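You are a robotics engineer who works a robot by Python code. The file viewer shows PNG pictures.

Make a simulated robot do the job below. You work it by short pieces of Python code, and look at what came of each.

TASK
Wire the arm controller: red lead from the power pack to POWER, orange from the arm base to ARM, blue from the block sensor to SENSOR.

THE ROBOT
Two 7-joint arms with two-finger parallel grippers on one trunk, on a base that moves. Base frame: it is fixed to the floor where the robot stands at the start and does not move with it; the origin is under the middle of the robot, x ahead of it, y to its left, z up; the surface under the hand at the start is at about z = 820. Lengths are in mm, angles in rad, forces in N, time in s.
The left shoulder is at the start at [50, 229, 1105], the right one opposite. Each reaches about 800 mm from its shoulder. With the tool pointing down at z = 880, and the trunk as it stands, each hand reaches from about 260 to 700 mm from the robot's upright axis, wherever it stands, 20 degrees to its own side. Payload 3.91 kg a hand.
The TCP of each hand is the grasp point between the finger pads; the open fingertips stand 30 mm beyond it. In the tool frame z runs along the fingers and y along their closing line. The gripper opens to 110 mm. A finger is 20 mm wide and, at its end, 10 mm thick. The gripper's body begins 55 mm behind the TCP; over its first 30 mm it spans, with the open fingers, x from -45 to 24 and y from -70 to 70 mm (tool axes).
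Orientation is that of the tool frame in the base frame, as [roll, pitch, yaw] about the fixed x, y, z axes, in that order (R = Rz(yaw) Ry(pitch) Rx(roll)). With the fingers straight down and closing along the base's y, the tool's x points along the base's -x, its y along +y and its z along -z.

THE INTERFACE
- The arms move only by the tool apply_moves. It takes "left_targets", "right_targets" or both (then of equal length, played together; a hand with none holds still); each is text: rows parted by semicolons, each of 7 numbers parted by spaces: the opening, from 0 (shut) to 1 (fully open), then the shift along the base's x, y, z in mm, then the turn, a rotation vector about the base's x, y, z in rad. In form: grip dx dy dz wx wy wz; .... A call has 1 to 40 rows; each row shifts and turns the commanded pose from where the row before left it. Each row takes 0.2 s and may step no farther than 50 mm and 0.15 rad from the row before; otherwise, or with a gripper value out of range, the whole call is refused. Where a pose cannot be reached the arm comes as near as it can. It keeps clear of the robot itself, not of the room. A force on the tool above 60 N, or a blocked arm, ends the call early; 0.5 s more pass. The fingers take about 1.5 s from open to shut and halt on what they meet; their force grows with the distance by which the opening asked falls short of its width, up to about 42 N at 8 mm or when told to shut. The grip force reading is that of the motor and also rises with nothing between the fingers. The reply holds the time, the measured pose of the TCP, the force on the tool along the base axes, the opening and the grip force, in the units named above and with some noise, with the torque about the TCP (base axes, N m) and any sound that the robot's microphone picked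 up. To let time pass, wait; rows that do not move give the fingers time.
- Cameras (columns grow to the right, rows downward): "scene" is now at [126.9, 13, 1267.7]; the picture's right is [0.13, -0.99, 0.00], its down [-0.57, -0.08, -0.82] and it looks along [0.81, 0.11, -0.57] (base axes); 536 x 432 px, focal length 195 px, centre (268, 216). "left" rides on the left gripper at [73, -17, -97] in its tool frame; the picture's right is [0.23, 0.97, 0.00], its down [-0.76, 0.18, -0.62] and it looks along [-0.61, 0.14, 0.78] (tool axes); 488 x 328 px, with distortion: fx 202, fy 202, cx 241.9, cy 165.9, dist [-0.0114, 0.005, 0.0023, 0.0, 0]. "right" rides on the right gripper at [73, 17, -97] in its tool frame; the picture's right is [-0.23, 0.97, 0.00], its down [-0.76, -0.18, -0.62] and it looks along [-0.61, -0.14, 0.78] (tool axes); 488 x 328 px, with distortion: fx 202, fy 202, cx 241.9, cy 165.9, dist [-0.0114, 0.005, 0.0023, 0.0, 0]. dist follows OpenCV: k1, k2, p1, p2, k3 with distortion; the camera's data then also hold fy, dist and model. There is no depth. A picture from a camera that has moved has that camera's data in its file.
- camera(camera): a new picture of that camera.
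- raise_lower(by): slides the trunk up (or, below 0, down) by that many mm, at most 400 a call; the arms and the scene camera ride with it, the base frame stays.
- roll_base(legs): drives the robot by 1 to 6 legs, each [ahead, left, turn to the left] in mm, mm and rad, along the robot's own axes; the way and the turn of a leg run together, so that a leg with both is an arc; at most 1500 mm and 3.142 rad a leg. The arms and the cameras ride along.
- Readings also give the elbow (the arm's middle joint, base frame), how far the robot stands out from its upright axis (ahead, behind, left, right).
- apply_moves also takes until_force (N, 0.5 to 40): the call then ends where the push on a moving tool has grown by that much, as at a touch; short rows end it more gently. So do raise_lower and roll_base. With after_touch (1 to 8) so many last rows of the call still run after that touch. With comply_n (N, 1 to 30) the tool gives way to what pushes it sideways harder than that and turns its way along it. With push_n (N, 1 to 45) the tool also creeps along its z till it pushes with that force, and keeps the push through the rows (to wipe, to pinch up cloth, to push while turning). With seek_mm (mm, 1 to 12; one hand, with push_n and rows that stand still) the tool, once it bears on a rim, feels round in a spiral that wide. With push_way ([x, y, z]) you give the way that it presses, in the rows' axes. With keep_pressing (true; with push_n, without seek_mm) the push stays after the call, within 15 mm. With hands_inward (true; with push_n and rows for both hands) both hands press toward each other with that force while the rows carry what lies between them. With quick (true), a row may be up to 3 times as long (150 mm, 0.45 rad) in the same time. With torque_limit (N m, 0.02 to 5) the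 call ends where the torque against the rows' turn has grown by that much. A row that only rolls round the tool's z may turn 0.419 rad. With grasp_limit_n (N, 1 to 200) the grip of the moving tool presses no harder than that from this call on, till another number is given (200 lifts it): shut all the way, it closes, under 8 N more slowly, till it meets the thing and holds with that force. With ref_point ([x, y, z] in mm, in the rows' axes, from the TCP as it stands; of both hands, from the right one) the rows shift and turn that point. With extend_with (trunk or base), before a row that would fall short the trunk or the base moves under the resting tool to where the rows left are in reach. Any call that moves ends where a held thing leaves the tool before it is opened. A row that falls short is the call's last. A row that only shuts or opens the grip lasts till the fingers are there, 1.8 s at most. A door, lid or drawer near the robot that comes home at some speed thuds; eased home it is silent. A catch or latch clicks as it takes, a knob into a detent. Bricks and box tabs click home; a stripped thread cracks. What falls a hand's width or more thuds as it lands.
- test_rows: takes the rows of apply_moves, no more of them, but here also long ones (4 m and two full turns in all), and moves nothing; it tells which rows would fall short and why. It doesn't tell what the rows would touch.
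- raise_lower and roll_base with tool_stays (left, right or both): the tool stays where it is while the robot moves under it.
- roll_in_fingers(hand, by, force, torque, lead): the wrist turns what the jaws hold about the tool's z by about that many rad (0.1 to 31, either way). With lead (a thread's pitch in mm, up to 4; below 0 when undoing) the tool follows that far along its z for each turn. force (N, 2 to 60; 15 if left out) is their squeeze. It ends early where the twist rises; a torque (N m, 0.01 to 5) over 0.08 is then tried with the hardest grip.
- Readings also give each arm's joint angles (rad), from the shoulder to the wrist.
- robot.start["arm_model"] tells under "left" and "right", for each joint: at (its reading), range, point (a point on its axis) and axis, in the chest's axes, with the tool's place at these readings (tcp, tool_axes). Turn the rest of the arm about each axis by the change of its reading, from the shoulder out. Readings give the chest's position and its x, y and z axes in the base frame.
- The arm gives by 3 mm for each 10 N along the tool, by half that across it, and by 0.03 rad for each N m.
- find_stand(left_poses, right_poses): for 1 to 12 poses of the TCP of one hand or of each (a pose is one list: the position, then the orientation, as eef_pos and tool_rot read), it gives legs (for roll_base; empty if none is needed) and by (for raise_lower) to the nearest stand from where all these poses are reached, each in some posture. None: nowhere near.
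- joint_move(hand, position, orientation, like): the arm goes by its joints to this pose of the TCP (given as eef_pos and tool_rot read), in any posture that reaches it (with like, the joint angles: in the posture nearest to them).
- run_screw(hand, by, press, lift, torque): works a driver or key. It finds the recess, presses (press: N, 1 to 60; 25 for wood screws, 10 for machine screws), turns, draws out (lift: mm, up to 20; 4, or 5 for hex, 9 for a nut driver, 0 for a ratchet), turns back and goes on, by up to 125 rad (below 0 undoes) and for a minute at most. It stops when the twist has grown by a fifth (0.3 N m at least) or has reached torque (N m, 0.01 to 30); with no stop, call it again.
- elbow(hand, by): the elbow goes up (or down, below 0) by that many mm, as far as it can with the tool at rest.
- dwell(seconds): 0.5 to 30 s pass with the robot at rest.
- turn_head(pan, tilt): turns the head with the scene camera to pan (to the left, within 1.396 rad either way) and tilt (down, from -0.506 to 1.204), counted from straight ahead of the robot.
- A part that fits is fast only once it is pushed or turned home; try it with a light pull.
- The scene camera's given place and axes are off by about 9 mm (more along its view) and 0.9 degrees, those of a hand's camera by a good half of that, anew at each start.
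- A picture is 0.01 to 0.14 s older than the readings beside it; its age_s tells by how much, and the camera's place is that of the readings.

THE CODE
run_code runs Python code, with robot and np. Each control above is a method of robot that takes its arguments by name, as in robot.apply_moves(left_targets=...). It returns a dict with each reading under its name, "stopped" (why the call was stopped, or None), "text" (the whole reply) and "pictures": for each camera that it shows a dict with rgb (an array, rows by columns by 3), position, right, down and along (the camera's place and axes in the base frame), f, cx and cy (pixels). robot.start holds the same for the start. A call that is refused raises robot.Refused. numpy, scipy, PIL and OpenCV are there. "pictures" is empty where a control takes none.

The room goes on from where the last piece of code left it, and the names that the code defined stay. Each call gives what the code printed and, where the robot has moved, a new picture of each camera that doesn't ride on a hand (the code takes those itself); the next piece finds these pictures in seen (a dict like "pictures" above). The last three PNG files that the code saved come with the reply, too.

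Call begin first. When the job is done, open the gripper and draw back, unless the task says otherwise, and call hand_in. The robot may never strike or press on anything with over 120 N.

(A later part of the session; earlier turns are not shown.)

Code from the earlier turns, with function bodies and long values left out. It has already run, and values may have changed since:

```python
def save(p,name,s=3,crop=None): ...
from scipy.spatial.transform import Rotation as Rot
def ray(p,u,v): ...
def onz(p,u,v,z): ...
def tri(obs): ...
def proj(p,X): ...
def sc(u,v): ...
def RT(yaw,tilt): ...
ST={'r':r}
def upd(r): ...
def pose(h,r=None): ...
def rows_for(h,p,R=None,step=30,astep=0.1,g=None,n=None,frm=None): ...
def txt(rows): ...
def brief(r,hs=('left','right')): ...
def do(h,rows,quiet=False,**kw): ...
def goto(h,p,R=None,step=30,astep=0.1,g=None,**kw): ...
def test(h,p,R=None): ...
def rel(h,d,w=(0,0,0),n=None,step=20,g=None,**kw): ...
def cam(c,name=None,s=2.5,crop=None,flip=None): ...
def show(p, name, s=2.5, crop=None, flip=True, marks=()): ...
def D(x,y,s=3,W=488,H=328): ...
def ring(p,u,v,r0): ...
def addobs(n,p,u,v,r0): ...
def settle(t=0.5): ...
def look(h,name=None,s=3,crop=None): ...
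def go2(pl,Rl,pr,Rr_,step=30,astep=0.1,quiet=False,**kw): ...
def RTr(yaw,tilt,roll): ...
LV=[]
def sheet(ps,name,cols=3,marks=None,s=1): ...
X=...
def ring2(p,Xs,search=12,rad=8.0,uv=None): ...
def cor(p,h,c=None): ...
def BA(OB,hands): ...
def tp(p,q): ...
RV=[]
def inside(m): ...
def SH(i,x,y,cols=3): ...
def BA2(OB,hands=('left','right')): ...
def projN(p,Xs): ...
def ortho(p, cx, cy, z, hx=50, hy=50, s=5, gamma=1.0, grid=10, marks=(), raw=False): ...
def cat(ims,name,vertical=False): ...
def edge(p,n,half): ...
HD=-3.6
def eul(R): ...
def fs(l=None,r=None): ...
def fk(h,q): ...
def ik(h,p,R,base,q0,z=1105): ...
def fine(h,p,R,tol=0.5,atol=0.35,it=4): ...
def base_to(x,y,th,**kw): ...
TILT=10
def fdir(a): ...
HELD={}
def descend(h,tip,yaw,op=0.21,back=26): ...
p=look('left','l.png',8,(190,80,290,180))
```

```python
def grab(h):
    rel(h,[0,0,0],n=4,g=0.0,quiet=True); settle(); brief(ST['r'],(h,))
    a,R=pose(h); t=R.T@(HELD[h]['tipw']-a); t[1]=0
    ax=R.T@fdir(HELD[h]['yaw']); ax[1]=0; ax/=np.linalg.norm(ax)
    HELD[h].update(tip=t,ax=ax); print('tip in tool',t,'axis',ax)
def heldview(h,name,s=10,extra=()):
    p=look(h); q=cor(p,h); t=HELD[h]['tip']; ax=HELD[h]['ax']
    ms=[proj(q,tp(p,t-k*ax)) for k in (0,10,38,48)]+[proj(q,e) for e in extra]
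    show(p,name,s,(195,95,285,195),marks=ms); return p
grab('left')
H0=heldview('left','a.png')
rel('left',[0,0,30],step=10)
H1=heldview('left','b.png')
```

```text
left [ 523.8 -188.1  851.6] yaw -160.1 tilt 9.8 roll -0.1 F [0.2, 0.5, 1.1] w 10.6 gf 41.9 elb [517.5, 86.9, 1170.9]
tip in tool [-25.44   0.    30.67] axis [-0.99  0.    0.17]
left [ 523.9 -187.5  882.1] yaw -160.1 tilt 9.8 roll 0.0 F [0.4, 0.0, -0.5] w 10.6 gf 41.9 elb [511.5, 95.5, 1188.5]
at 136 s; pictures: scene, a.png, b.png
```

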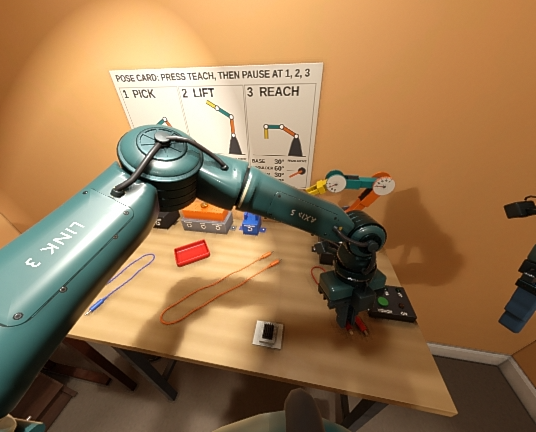

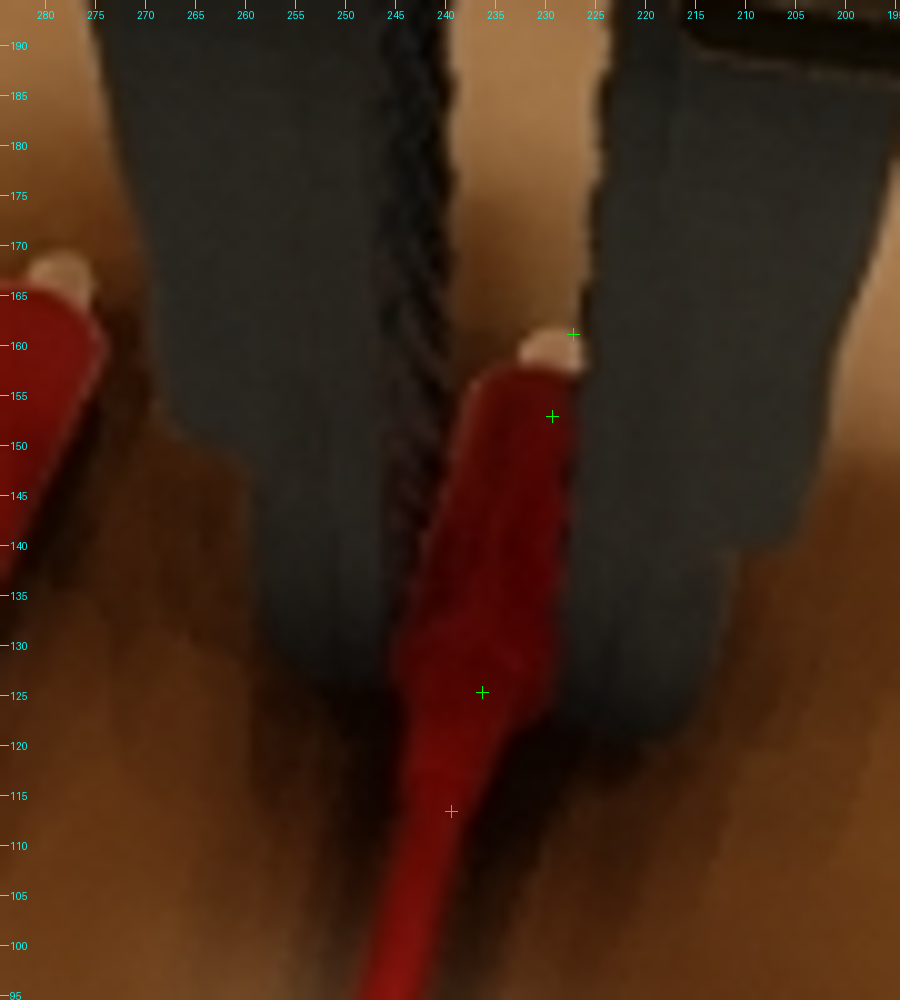

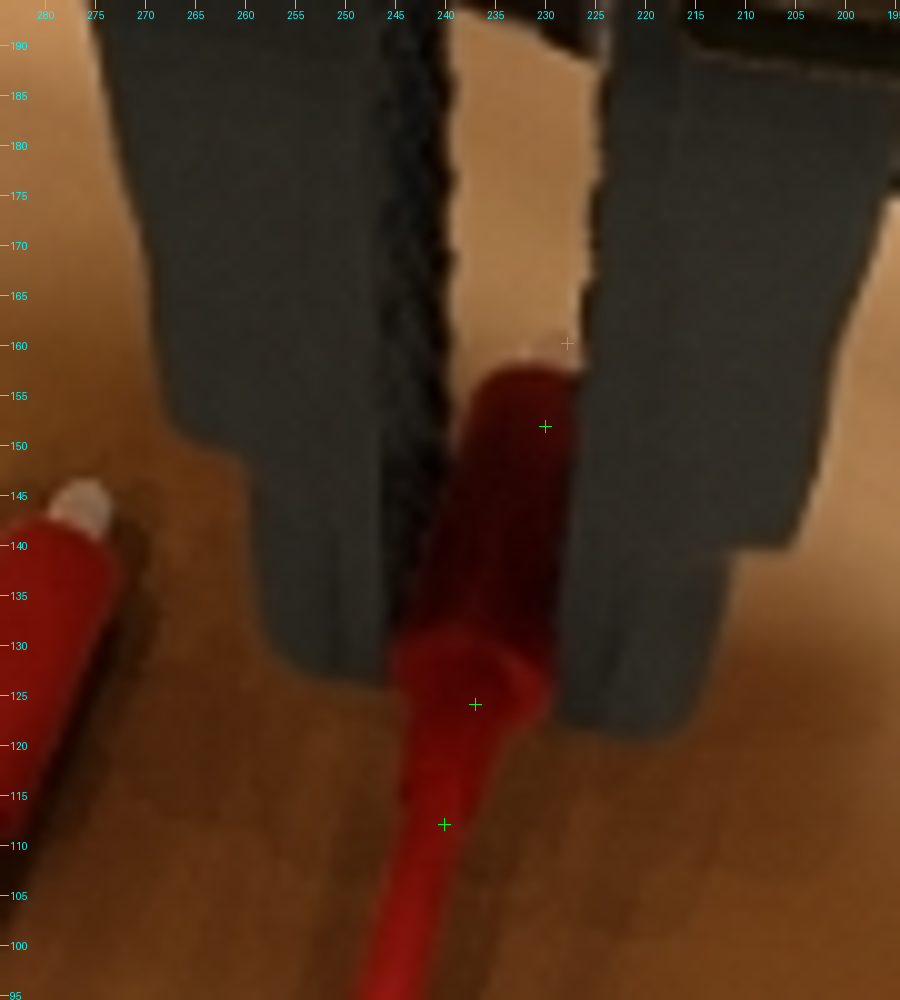

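```python
HELD['left']['tip'][1]=1.0
goto('left',[545,-130,920],RT(190,10),step=15)
goto('left',[560,15,925],RT(160,10),step=15,astep=0.07)
goto('right',[550,-235,940],RT(-160,10))
goto('right',[550,-222,890],RT(-160,10),step=15)
p=look('right','r.png')
cat([ortho(cor(p,'right'),540,-220,825.7,40,50,8,gamma=.7)],'o.png')
```

```text
left [ 545.5 -131.7  922.4] yaw -169.6 tilt 10.0 roll -0.1 F [-1.2, -0.7, -0.5] w 10.6 gf 41.9 elb [513.2, 148.8, 1210.0]
left [559.8  17.6 921.6] yaw 159.9 tilt 10.0 roll -0.3 F [-0.5, -0.3, -0.4] w 10.6 gf 42.0 elb [488.7, 273.9, 1206.0]
right [ 549.1 -234.8  943.2] yaw -159.8 tilt 9.9 roll -0.0 F [-0.1, -0.1, 0.1] w 110.3 gf 0.0 elb [448.4, -486.2, 1202.4]
right [ 552.  -222.7  888.4] yaw -159.8 tilt 9.9 roll -0.0 F [-1.4, 0.6, 0.5] w 110.3 gf 0.1 elb [469.1, -466.0, 1183.5]
at 144 s; pictures: scene, r.png, o.png
```

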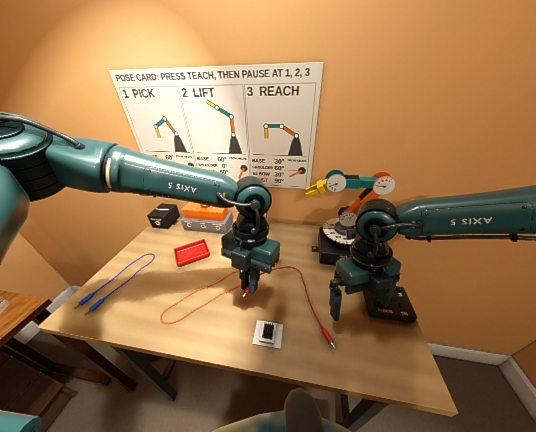

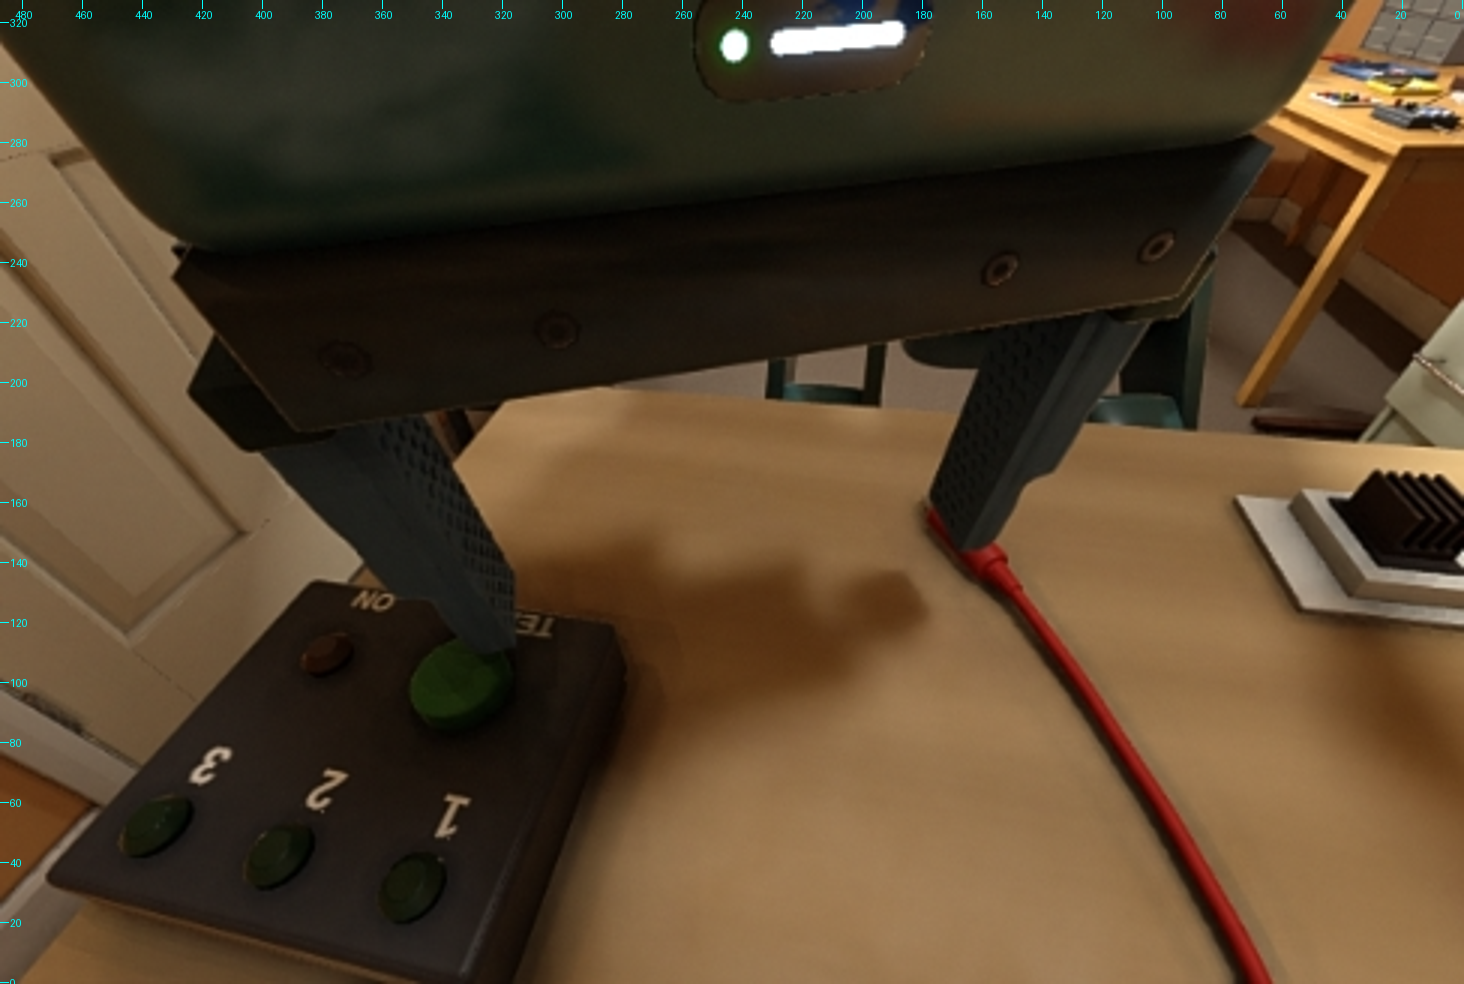

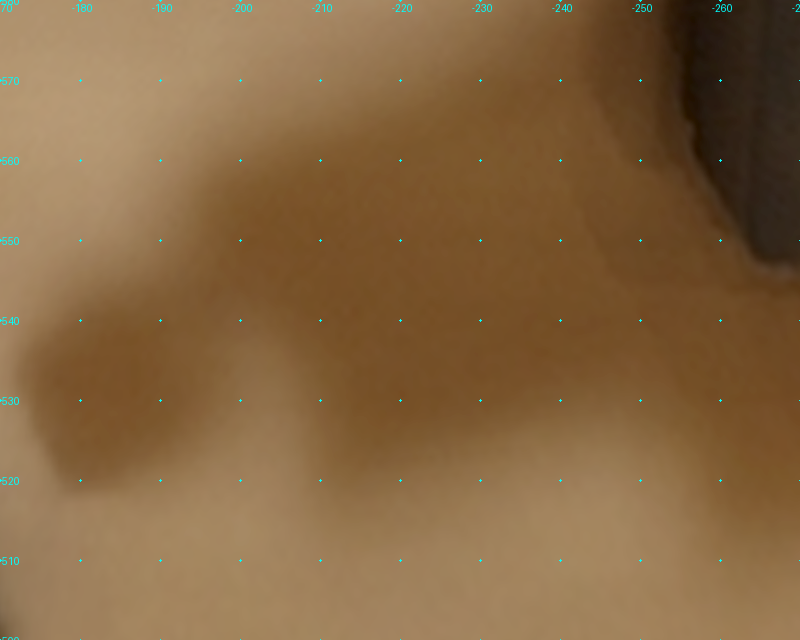

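```python
rel('right',[0,0,25],g=0.6)
goto('left',[580,35,950],RT(150,10),step=15,astep=0.07)
goto('right',[515,-175,900],RT(-155,10),step=15)
p=look('right','r.png')
cat([ortho(cor(p,'right'),505,-155,825.7,40,50,8,gamma=.7)],'o.png')
```

```text
right [ 551.  -220.2  915.2] yaw -159.9 tilt 9.9 roll 0.1 F [-0.6, -0.1, 0.5] w 66.3 gf 0.0 elb [463.3, -468.2, 1193.0]
left [581.1  33.9 951.6] yaw 149.8 tilt 10.4 roll 0.1 F [0.2, 0.7, -0.2] w 10.6 gf 42.6 elb [487.1, 279.0, 1213.3]
right [ 513.9 -174.5  897.8] yaw -155.2 tilt 10.3 roll 0.2 F [-0.3, -0.1, -0.4] w 66.3 gf 0.0 elb [483.6, -436.1, 1196.5]
at 152 s; pictures: scene, r.png, o.png
```

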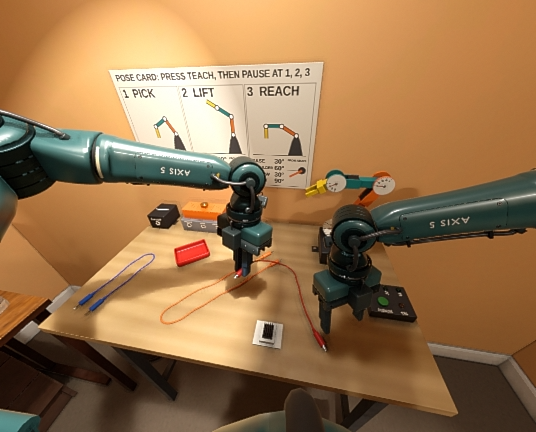

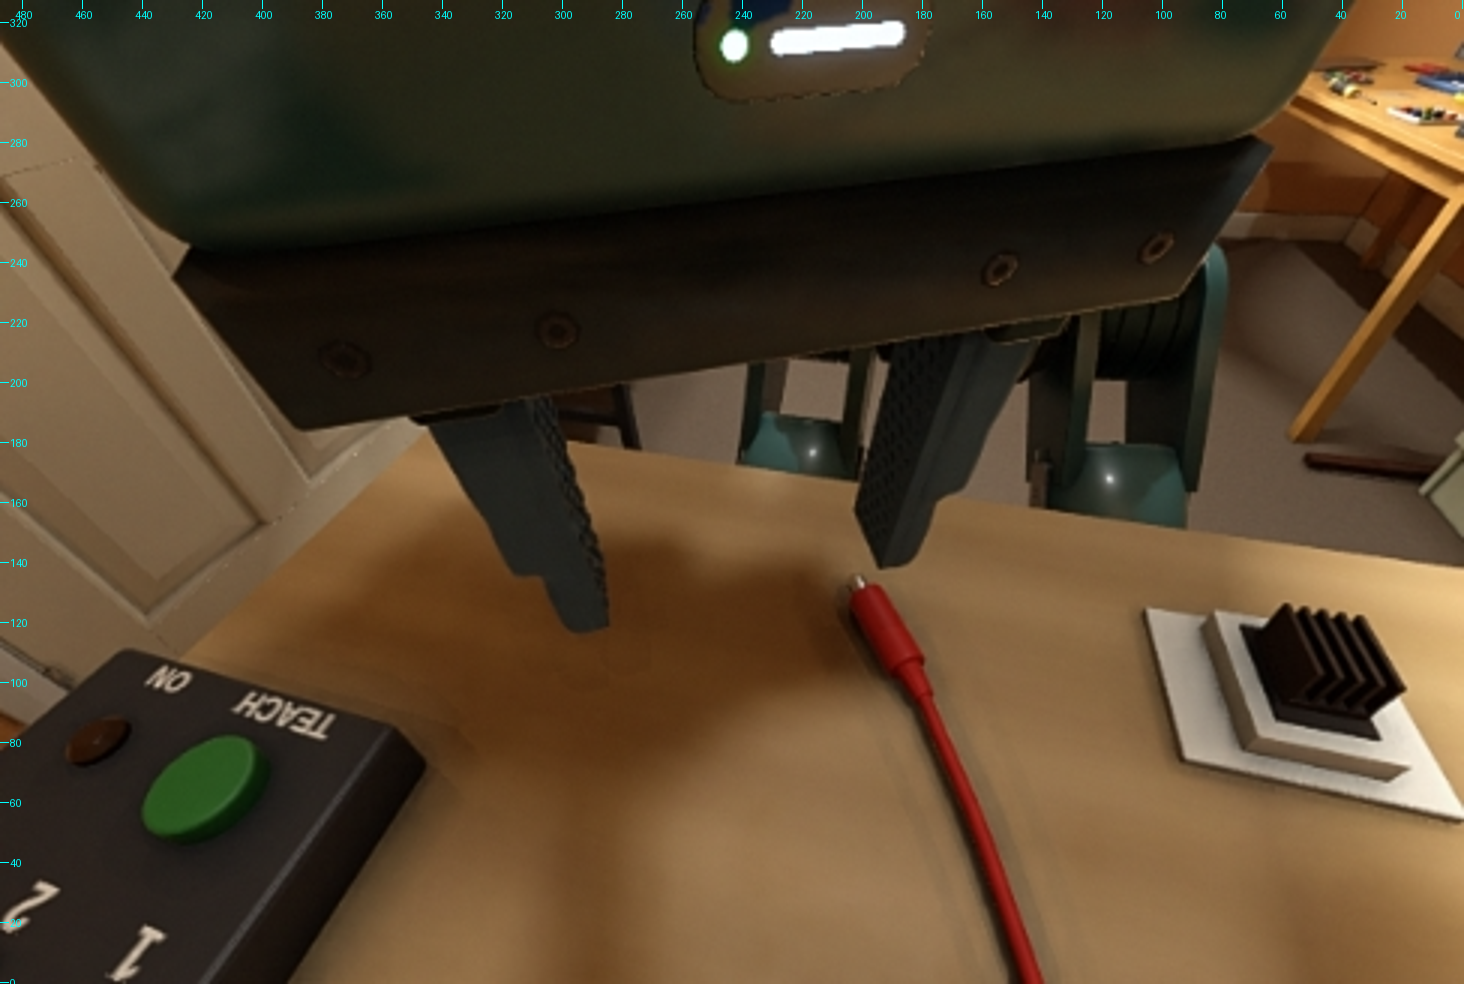

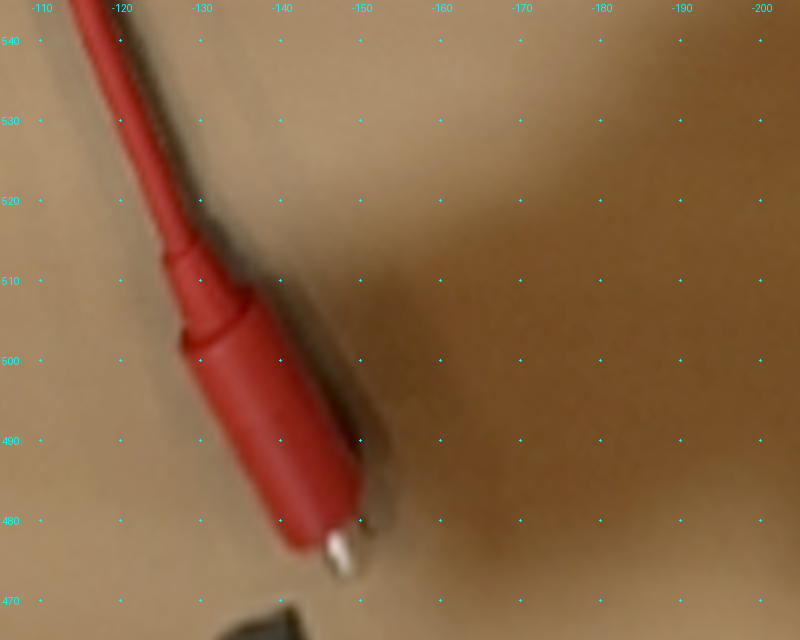

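```python
goto('right',[502,-137,890],RT(-152.6,10),step=15,g=0.3)
descend('right',(472.3,-149.3),-152.6,op=0.25)
p=look('right','r.png',8,(190,80,290,180))
```

```text
right [ 502.9 -137.6  888.5] yaw -153.1 tilt 10.4 roll 0.0 F [-0.8, -0.5, 0.1] w 33.2 gf 0.1 elb [499.0, -397.7, 1191.6]
right [ 500.2 -136.8  872.4] yaw -152.6 tilt 9.7 roll -0.4 F [0.1, 0.1, 0.5] w 27.2 gf 0.1 elb [505.9, -396.8, 1182.4]
right [ 500.1 -134.2  869.9] yaw -152.9 tilt 10.1 roll -0.4 F [-0.3, -0.7, -0.7] w 27.2 gf 0.0 elb [508.0, -395.3, 1179.6]
right [ 500.9 -136.2  855.4] yaw -152.6 tilt 9.9 roll -0.0 F [-1.0, 0.3, -0.6] w 27.2 gf 0.1 elb [509.5, -389.2, 1169.7]
right [ 499.  -135.6  854.6] yaw -152.6 tilt 10.1 roll 0.4 F [0.2, 0.1, 0.7] w 27.2 gf 0.1 elb [507.4, -389.0, 1172.6]
right [ 499.3 -135.6  851.1] yaw -152.6 tilt 10.1 roll 0.4 F [-0.9, 0.3, 1.2] w 27.2 gf 0.1 elb [508.0, -388.1, 1170.3]
STOPPED stopped in row 5 (right hand): the force on the tool changed by as much as was asked; the commanded pose now lies on the row's line, as far along as the tool got
right [ 499.3 -135.6  851.1] yaw -152.6 tilt 10.1 roll 0.4 F [0.2, 0.1, -0.1] w 27.2 gf 0.1 elb [509.2, -389.2, 1172.0]
want [ 499.39 -135.26  851.31]
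at 169 s; pictures: scene, r.png
```

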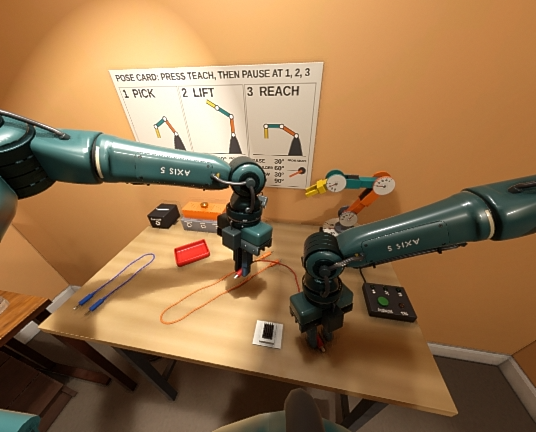

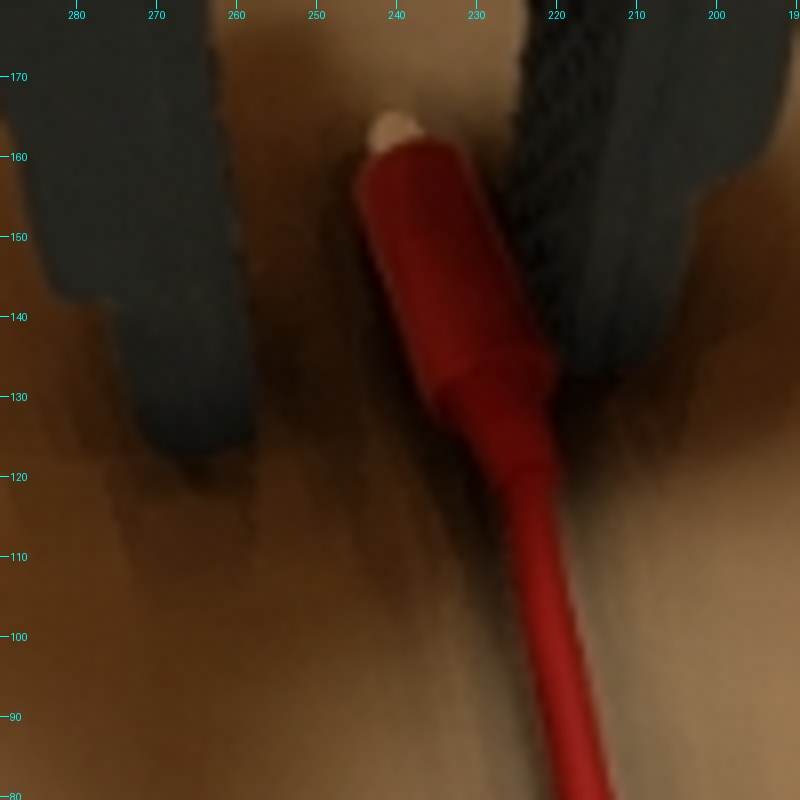

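```python
grab('right')
H0=heldview('right','a.png')
rel('right',[0,0,40],step=10)
H1=heldview('right','b.png')
```

```text
right [ 499.3 -135.6  851.1] yaw -152.6 tilt 10.1 roll 0.4 F [-0.5, 0.2, 0.2] w 10.5 gf 41.6 elb [509.2, -389.2, 1172.0]
tip in tool [-25.33   0.    30.33] axis [-0.98  0.    0.18]
right [ 499.1 -134.2  893.2] yaw -152.6 tilt 10.1 roll 0.4 F [-0.6, -0.1, -0.1] w 10.5 gf 41.3 elb [503.6, -398.3, 1188.4]
at 173 s; pictures: scene, a.png, b.png
```

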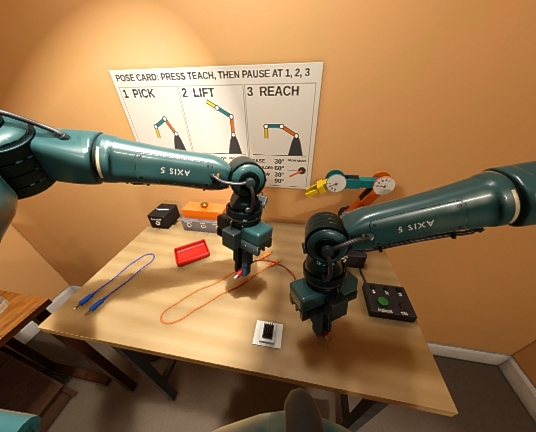

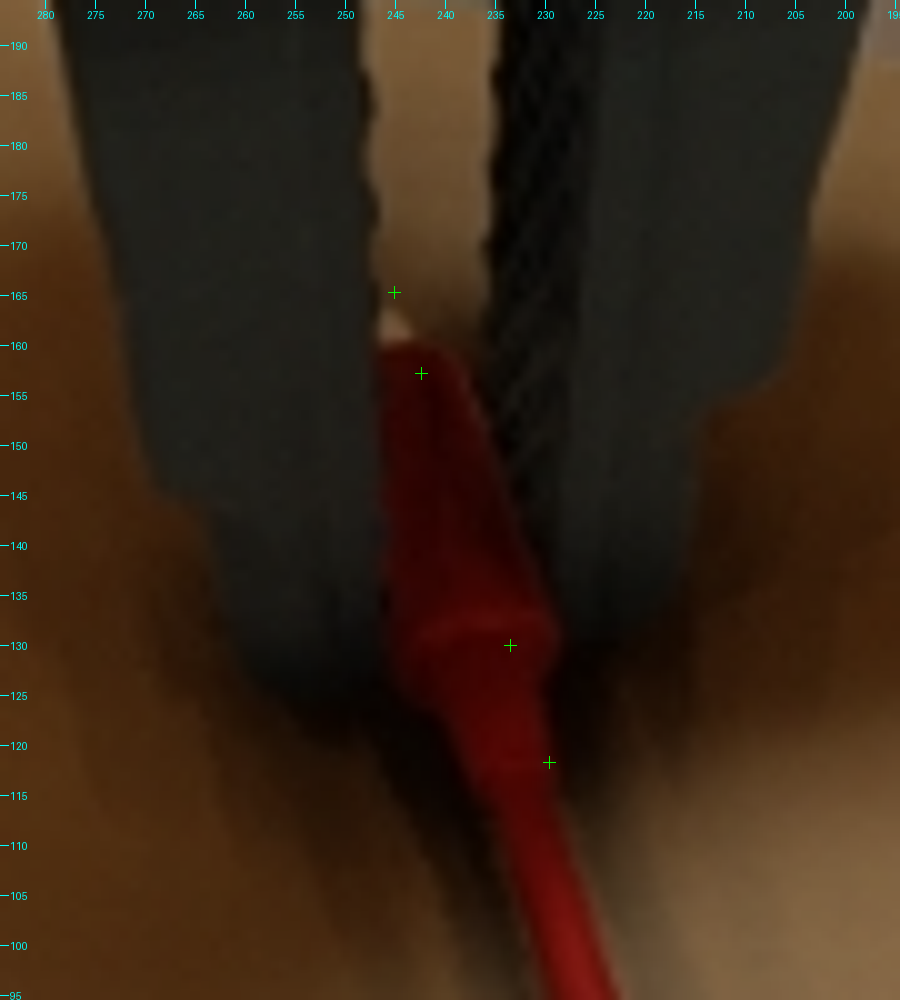

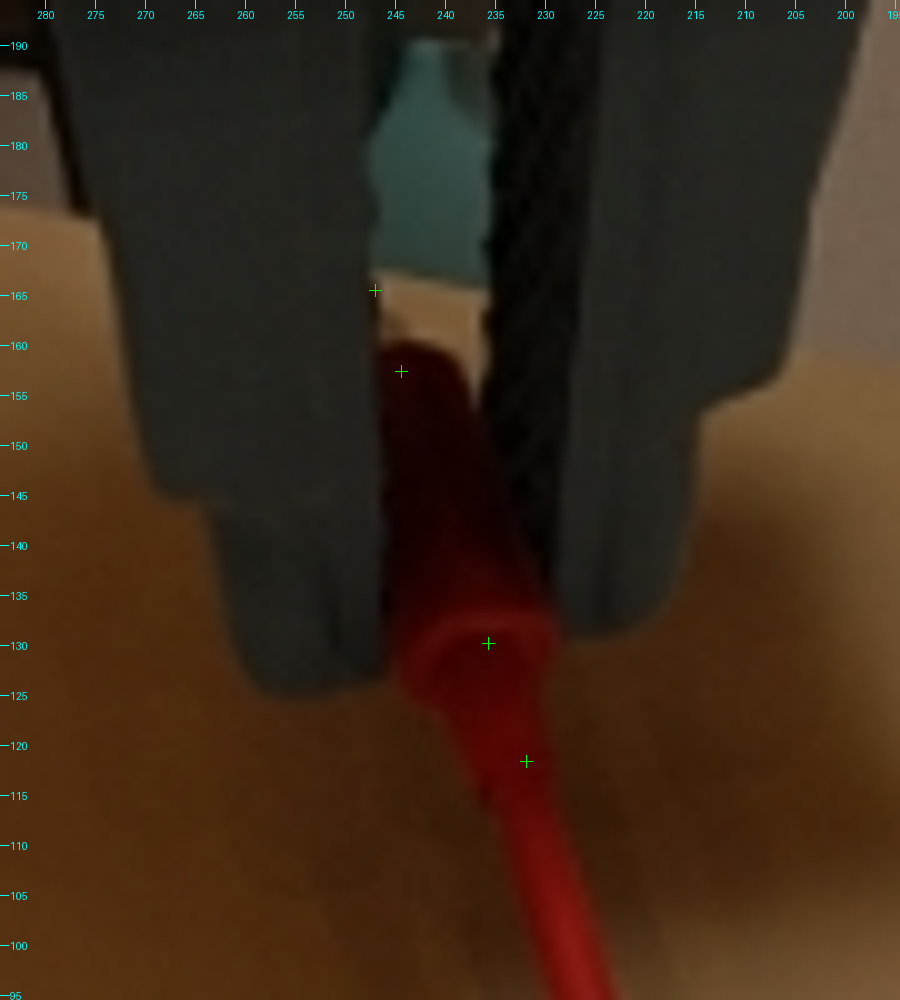

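```python
NOM={}
for h,vs in [('left',LV),('right',RV)]:
    pos=np.mean([p['R'].T@(p['position']-p['tcp']) for p in vs],0)
    M=Rot.from_matrix([p['R'].T@np.stack([p['right'],p['down'],p['along']],1) for p in vs]).mean().as_matrix()
    q=dict(vs[0]); q.update(position=pos,right=M[:,0],down=M[:,1],along=M[:,2],R=np.eye(3),tcp=np.zeros(3)); NOM[h]=cor(q,h); print(h,pos)
def heldview(h,name,s=10,extra=(),crop=(195,105,285,205)):
    p=look(h); q=cor(p,h); t=HELD[h]['tip']; ax=HELD[h]['ax']
    ms=[proj(NOM[h],t-k*ax) for k in (0,10,38,48)]+[proj(q,e) for e in extra]
    show(p,name,s,crop,marks=ms); return p
for h in NOM: print(h,[proj(NOM[h],HELD[h]['tip']-k*HELD[h]['ax']) for k in (0,10,38,48)])
go2([560,70,1000],RT(135,10),[530,-180,1000],RT(-135,10),step=15,astep=0.06)
go2([540,95,1000],RT(90,10),[540,-205,1000],RT(-90,10),step=15,astep=0.06)
```

```text
left [ 72.48 -17.18 -97.35]
right [ 73.33  16.92 -97.08]
left [array([229.19, 160.55]), array([231.36, 152.31]), array([238.63, 124.71]), array([241.75, 112.84])]
right [array([246.26, 165.03]), array([243.65, 156.96]), array([234.92, 129.89]), array([231.15, 118.22])]
left [ 559.3   70.9 1001. ] yaw 135.0 tilt 10.2 roll -0.2 F [0.4, 0.0, -0.7] w 10.6 gf 41.6 elb [456.5, 313.9, 1229.7]
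right [ 531.2 -181.6  999.8] yaw -134.9 tilt 10.1 roll -0.2 F [-0.2, -0.3, -0.3] w 10.5 gf 42.3 elb [464.5, -445.3, 1228.4]
left [540.8  93.5 998.6] yaw 90.1 tilt 9.7 roll 0.1 F [0.5, -0.3, 0.5] w 10.6 gf 41.8 elb [441.9, 342.6, 1216.8]
right [ 539.8 -205.3 1000.5] yaw -90.0 tilt 9.8 roll 0.2 F [-0.5, 0.0, 0.1] w 10.5 gf 42.5 elb [459.0, -464.0, 1218.1]
at 179 s; pictures: scene
```

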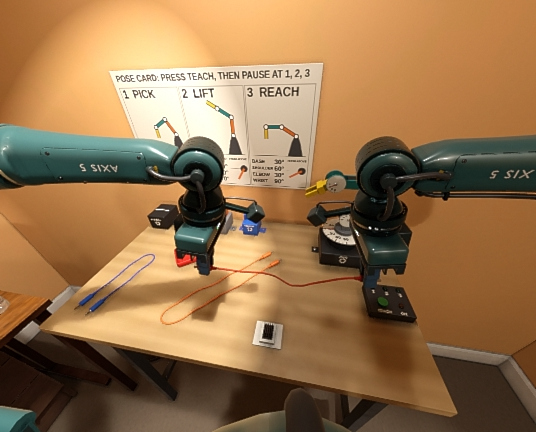

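```python
go2([540,75,1000],RT(50,10),[540,-185,1000],RT(-50,10),step=15,astep=0.06)
go2([540,50,1000],RT(0,10),[540,-165,1000],RT(0,10),step=15,astep=0.06)
```

```text
left [541.   75.  998.3] yaw 50.0 tilt 9.9 roll 0.1 F [0.0, 0.2, 0.6] w 10.6 gf 41.6 elb [448.4, 342.5, 1210.4]
right [ 539.7 -185.3 1000. ] yaw -49.9 tilt 10.0 roll 0.1 F [0.3, 1.0, -0.3] w 10.6 gf 42.1 elb [468.7, -456.3, 1208.2]
left [ 537.4   50.4 1001.2] yaw -0.1 tilt 10.3 roll -0.3 F [0.5, 1.0, -0.2] w 10.6 gf 41.8 elb [448.2, 345.5, 1196.4]
right [ 539.7 -163.9  998.6] yaw -0.2 tilt 10.2 roll -0.1 F [-0.3, 0.2, 0.4] w 10.6 gf 42.0 elb [465.9, -462.9, 1195.3]
at 185 s; pictures: scene
```

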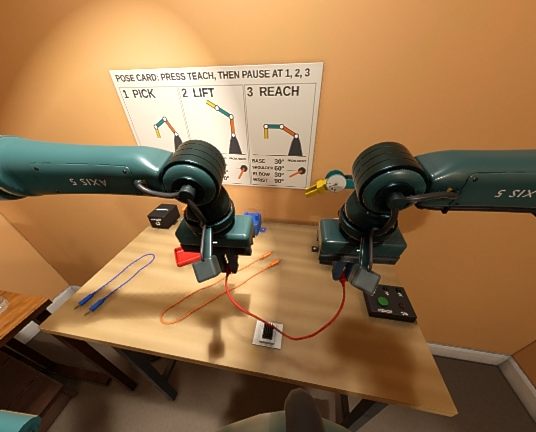

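```python
base_to(169,170,0)
r=base_to(205,170,0.2)
```

```text
base [167.3, 170.0, 0.002] [403.0, 295.0, 477.0, 452.0]
left [ 534.8  289.6 1001.5] yaw 0.3 tilt 10.3 roll -0.2 F [0.4, 0.1, -0.4] w 10.6 gf 42.2 elb [446.2, 586.7, 1196.4]
right [538.8  75.4 998.5] yaw -0.1 tilt 10.2 roll -0.1 F [0.0, 0.2, -0.1] w 10.5 gf 42.3 elb [468.4, -222.6, 1192.3]
base [205.8, 168.0, 0.201] [403.0, 295.0, 477.0, 451.0]
left [ 540.6  358.6 1001.5] yaw 11.7 tilt 10.3 roll -0.3 F [-0.2, -0.9, -1.0] w 10.6 gf 42.1 elb [399.0, 632.7, 1199.2]
right [586.4 150.6 999.3] yaw 11.1 tilt 10.3 roll -0.0 F [-0.6, 0.7, -0.3] w 10.5 gf 41.6 elb [576.5, -158.9, 1189.6]
at 189 s; pictures: scene
```

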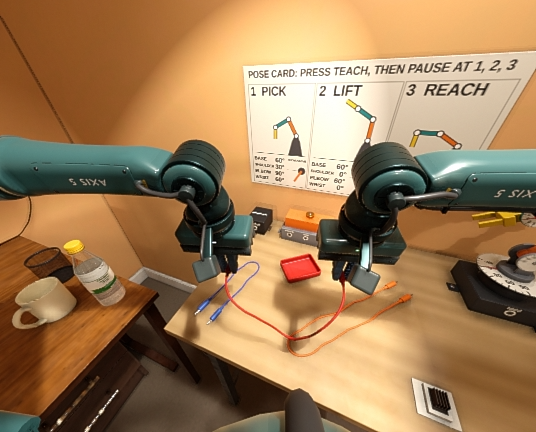

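```python
HELD['right']['tip']=HELD['right']['tip']-2.0*HELD['right']['ax']; HELD['right']['tip'][1]=1.0
F=fdir(HD); LAT=np.array([-F[1],F[0],0])
for n in X: X[n][2]=847.8
def plugR(h):
    ax=HELD[h]['ax']; t=np.degrees(np.arctan2(ax[2],-ax[0])); return RT(HD,t)
def plugpose(h,n,gap,dy=0,dz=0):
    R=plugR(h); return X[n]-gap*F+dy*LAT+[0,0,dz]-R@HELD[h]['tip'],R
def tiperr(h,n,r=None):
    a,R=pose(h,r); d=a+R@HELD[h]['tip']-X[n]; return np.array([d@F,d@LAT,d[2]])
pl,Rl=plugpose('left','pp',60,0,60)
go2(pl,Rl,[715,215,960],RT(HD,10),step=15,astep=0.05)
pl,Rl=plugpose('left','pp',25,0,0)
go2(pl,Rl,[745,220,930],RT(HD,10),step=10,astep=0.05)
p=heldview('left','a.png',extra=[X['pp']]); show(p,'l.png',3); print(tiperr('left','pp'),ST['r']['left_joint angles'])
```

```text
left [742.3 424.5 932.5] yaw -3.8 tilt 10.0 roll -0.1 F [0.1, 0.2, 0.6] w 10.6 gf 42.3 elb [455.5, 588.4, 1137.4]
right [714.9 215.4 959.1] yaw -3.2 tilt 10.0 roll 0.1 F [0.5, 0.1, 0.3] w 10.5 gf 41.8 elb [602.8, -69.9, 1163.8]
left [773.1 424.8 873.9] yaw -3.8 tilt 10.0 roll -0.1 F [0.0, 0.0, 0.3] w 10.6 gf 42.3 elb [475.2, 561.7, 1107.9]
right [745.7 220.5 930.8] yaw -3.7 tilt 9.9 roll 0.0 F [0.6, -0.7, -0.3] w 10.5 gf 41.8 elb [607.7, -59.6, 1143.3]
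[-25.73   0.52  -0.48] [1.595, 0.4, -1.765, 1.15, -1.557, 1.257, -2.651]
at 195 s; pictures: scene, a.png, l.png
```

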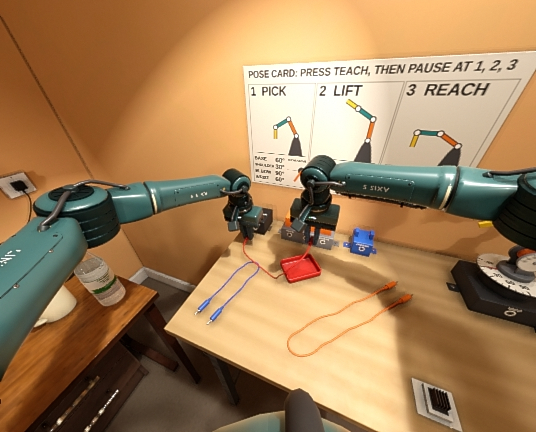

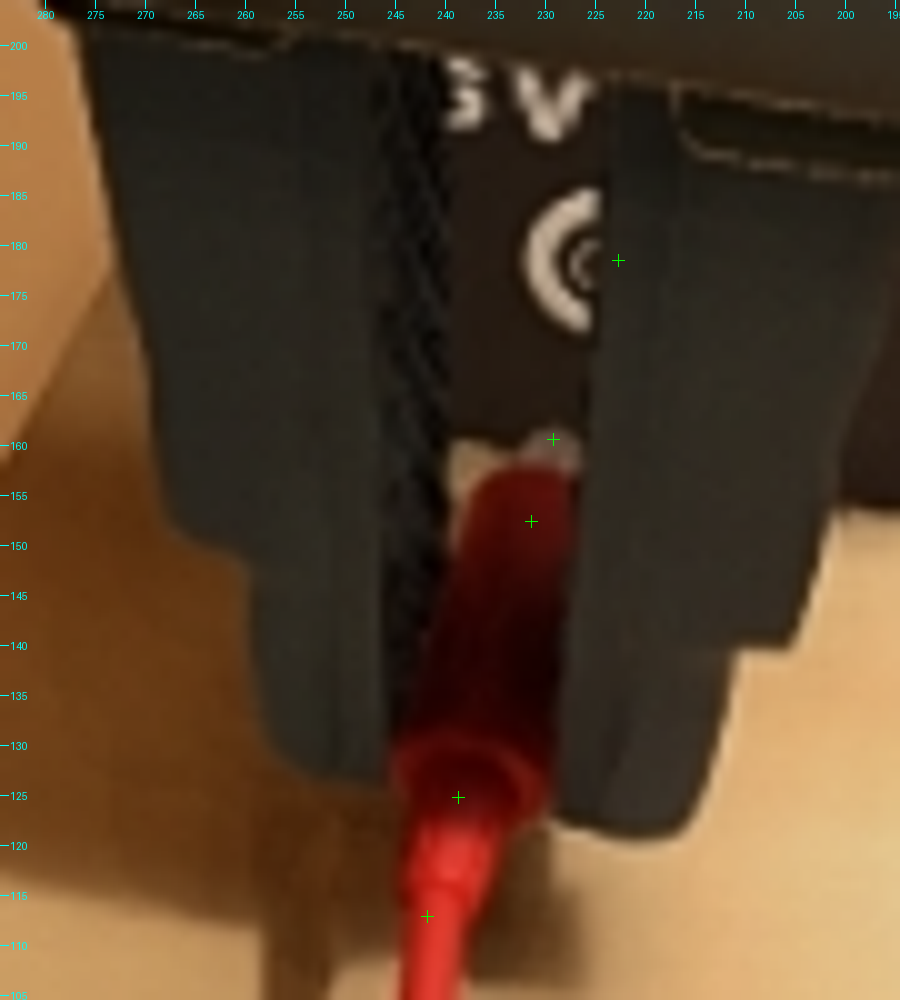

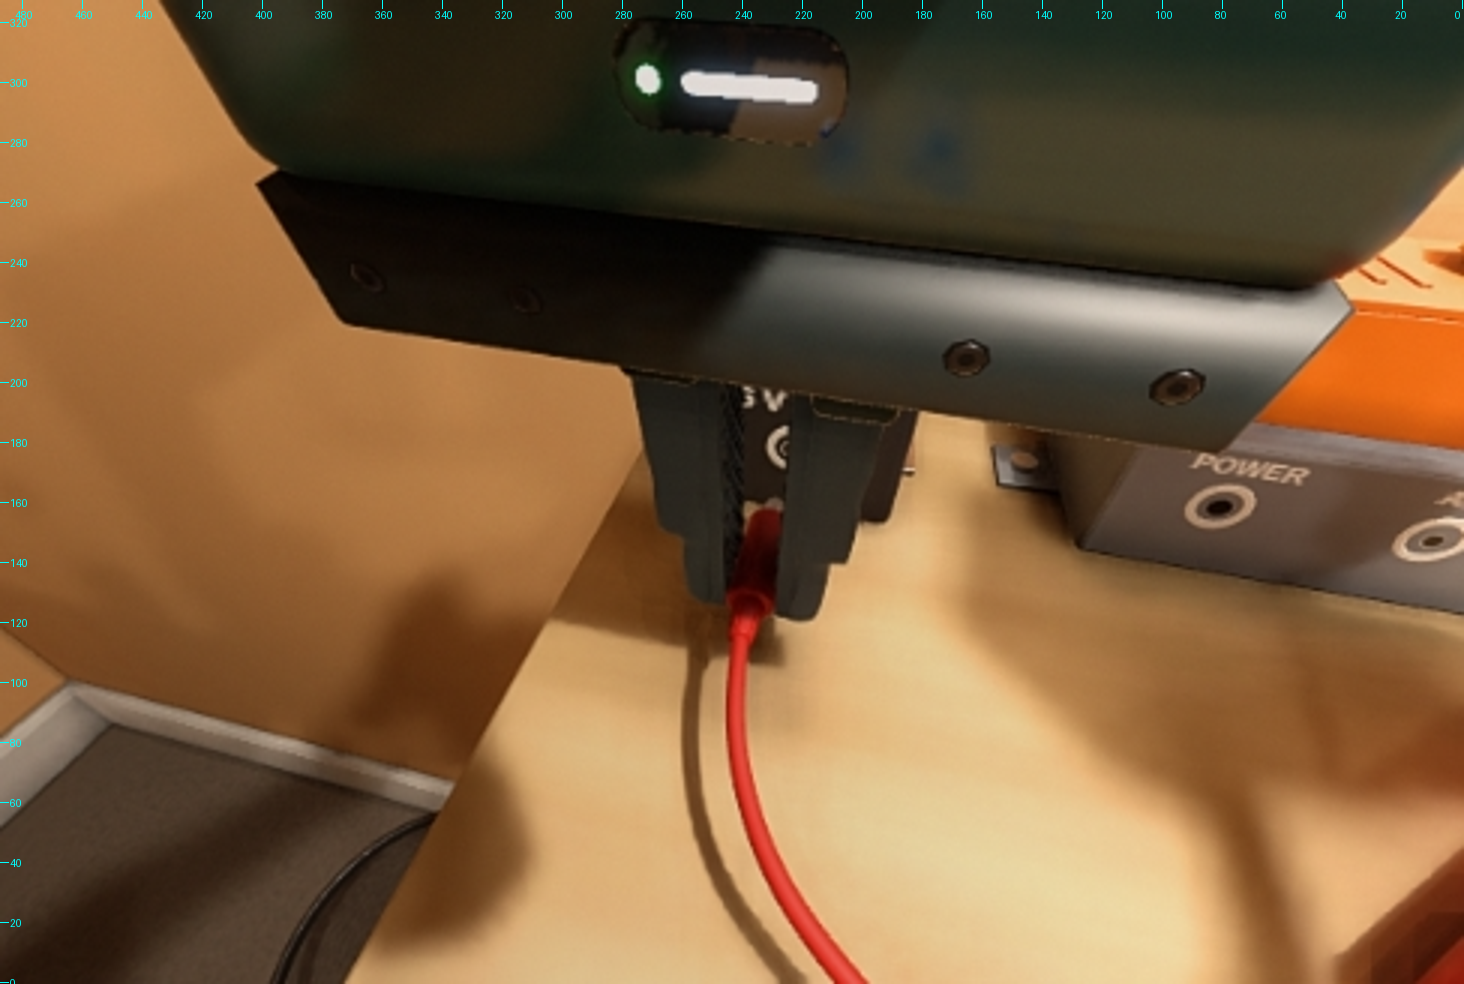

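```python
def avgerr(h,n,k=3):
    es=[]
    for i in range(k):
        r=settle(0.5); es.append(tiperr(h,n,r))
    return np.mean(es,0)
def status(h,n):
    r=settle(0.6); f=np.array(r[h+'_force']); print('tip (along,lat,up)',tiperr(h,n),'force',np.array([f@F,f@LAT,f[2]]),'tq',r[h+'_wrist_torque'],'w',r[h+'_grip_width'])
def align(h,n,gap,tol=0.6,it=5):
    for i in range(it):
        settle(0.5); e=tiperr(h,n); a,B=pose(h); w=Rot.from_matrix(plugR(h)@B.T).as_rotvec()
        if np.hypot(e[1],e[2])<tol and abs(e[0]+gap)<2 and np.linalg.norm(w)<0.012: break
        k=1.0 if i==0 else 0.7
        d=-(e[0]+gap)*F*(1 if abs(e[0]+gap)>1.5 else 0)-k*(e[1]*LAT+np.array([0,0,e[2]]))
        r=rel(h,d,w*(np.linalg.norm(w)>0.008),step=4,quiet=True,until_force=4)
        if r['stopped']: break
    status(h,n)
align('left','pp',5)
r=rel('left',F*14,n=14,until_force=4)
status('left','pp')
p=heldview('left','a.png',extra=[X['pp']])
```

```text
tip (along,lat,up) [-5.26  0.11 -0.18] force [-0.21  0.09  0.2 ] tq [0.02, 0.0, 0.01] w 10.6
left [801.7 422.6 873.3] yaw -3.3 tilt 9.8 roll -0.1 F [-0.3, -0.2, -0.5] w 10.6 gf 41.6 elb [491.7, 532.3, 1098.4]
STOPPED stopped in row 9 (left hand): the force on the tool changed by as much as was asked; the commanded pose now lies on the row's line, as far along as the tool got
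tip (along,lat,up) [ 1.93  0.98 -0.37] force [ 0.51 -0.17 -0.8 ] tq [-0.01, 0.01, 0.01] w 10.6
at 204 s; pictures: scene, a.png
```

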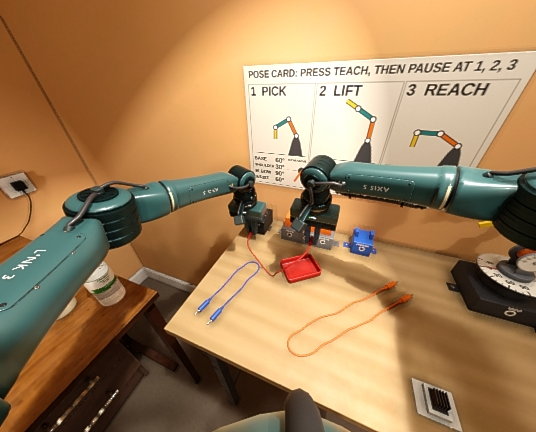

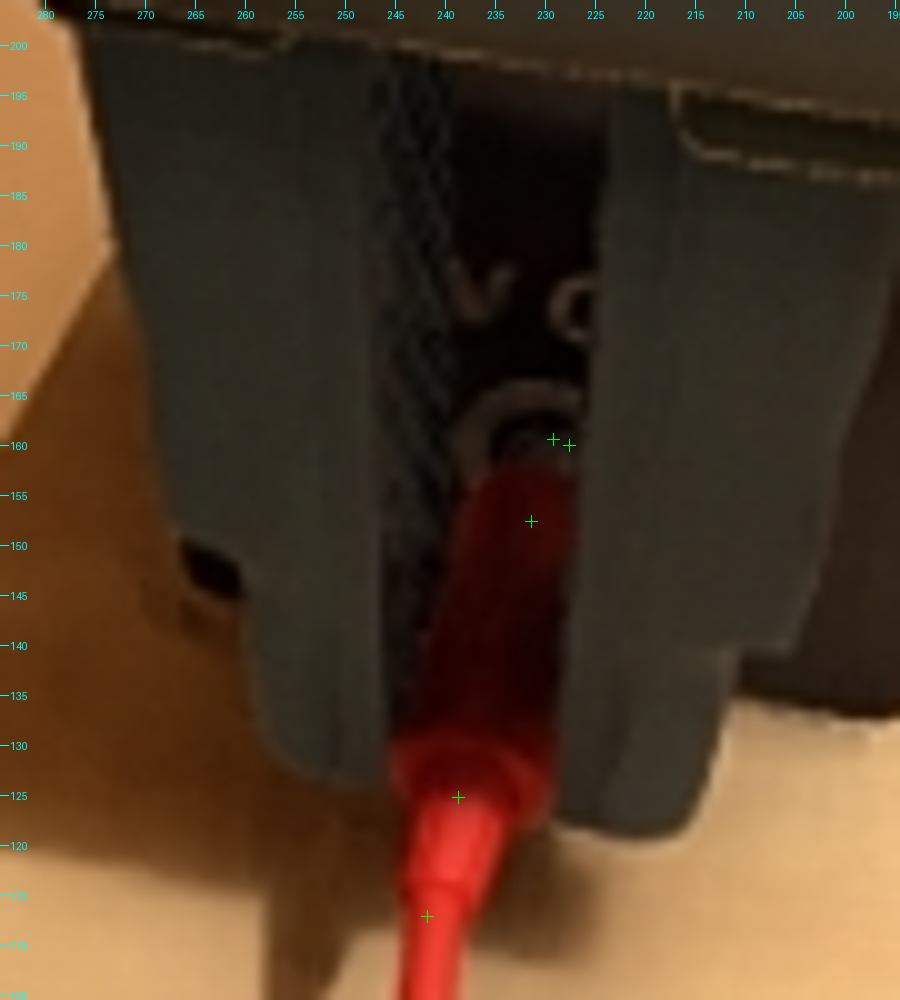

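```python
def push(h,n,total,step=1.5,fmax=18):
    for i in range(int(total/step)):
        r=rel(h,F*step,n=2,quiet=True)
        t=r['text']
        r=settle(0.5); f=np.array(r[h+'_force']); print(i,tiperr(h,n),np.array([f@F,f@LAT,f[2]]),r[h+'_wrist_torque'],[l for l in (t+'\n'+r['text']).split('\n') if any(k in l.lower() for k in ['sound','click','heard'])])
        if abs(f@F)>fmax or np.hypot(f@LAT,f[2])>10: break
push('left','pp',15,1.5,15)
p=heldview('left','a.png',extra=[X['pp']])
```

```text
0 [ 2.01  0.92 -0.4 ] [-2.58 -0.36  1.  ] [-0.02, 0.02, -0.01] []
1 [ 1.54  1.29 -0.47] [-4.93 -1.31  0.7 ] [0.01, 0.1, -0.05] []
2 [ 1.84  1.21 -0.37] [-6.94 -1.24  1.  ] [0.0, 0.13, -0.04] []
3 [ 4.1   2.38 -0.76] [-9.86  0.68  2.9 ] [0.01, 0.2, 0.03] []
4 [ 4.23  2.33 -0.75] [-10.76   0.63   1.4 ] [0.02, 0.22, -0.01] []
5 [ 6.45  0.58 -0.43] [-9.21 -0.18  2.4 ] [0.06, 0.16, 0.0] []
6 [ 8.55  0.61 -0.93] [-9.27  0.82  3.2 ] [0.03, 0.2, 0.07] ['heard: snap']
7 [ 7.96  2.35 -0.02] [-11.15  -1.1    3.3 ] [0.05, 0.17, -0.01] []
8 [ 8.03  2.25 -0.07] [-16.55  -1.34   3.2 ] [-0.04, 0.25, -0.02] []
at 214 s; pictures: scene, a.png
```

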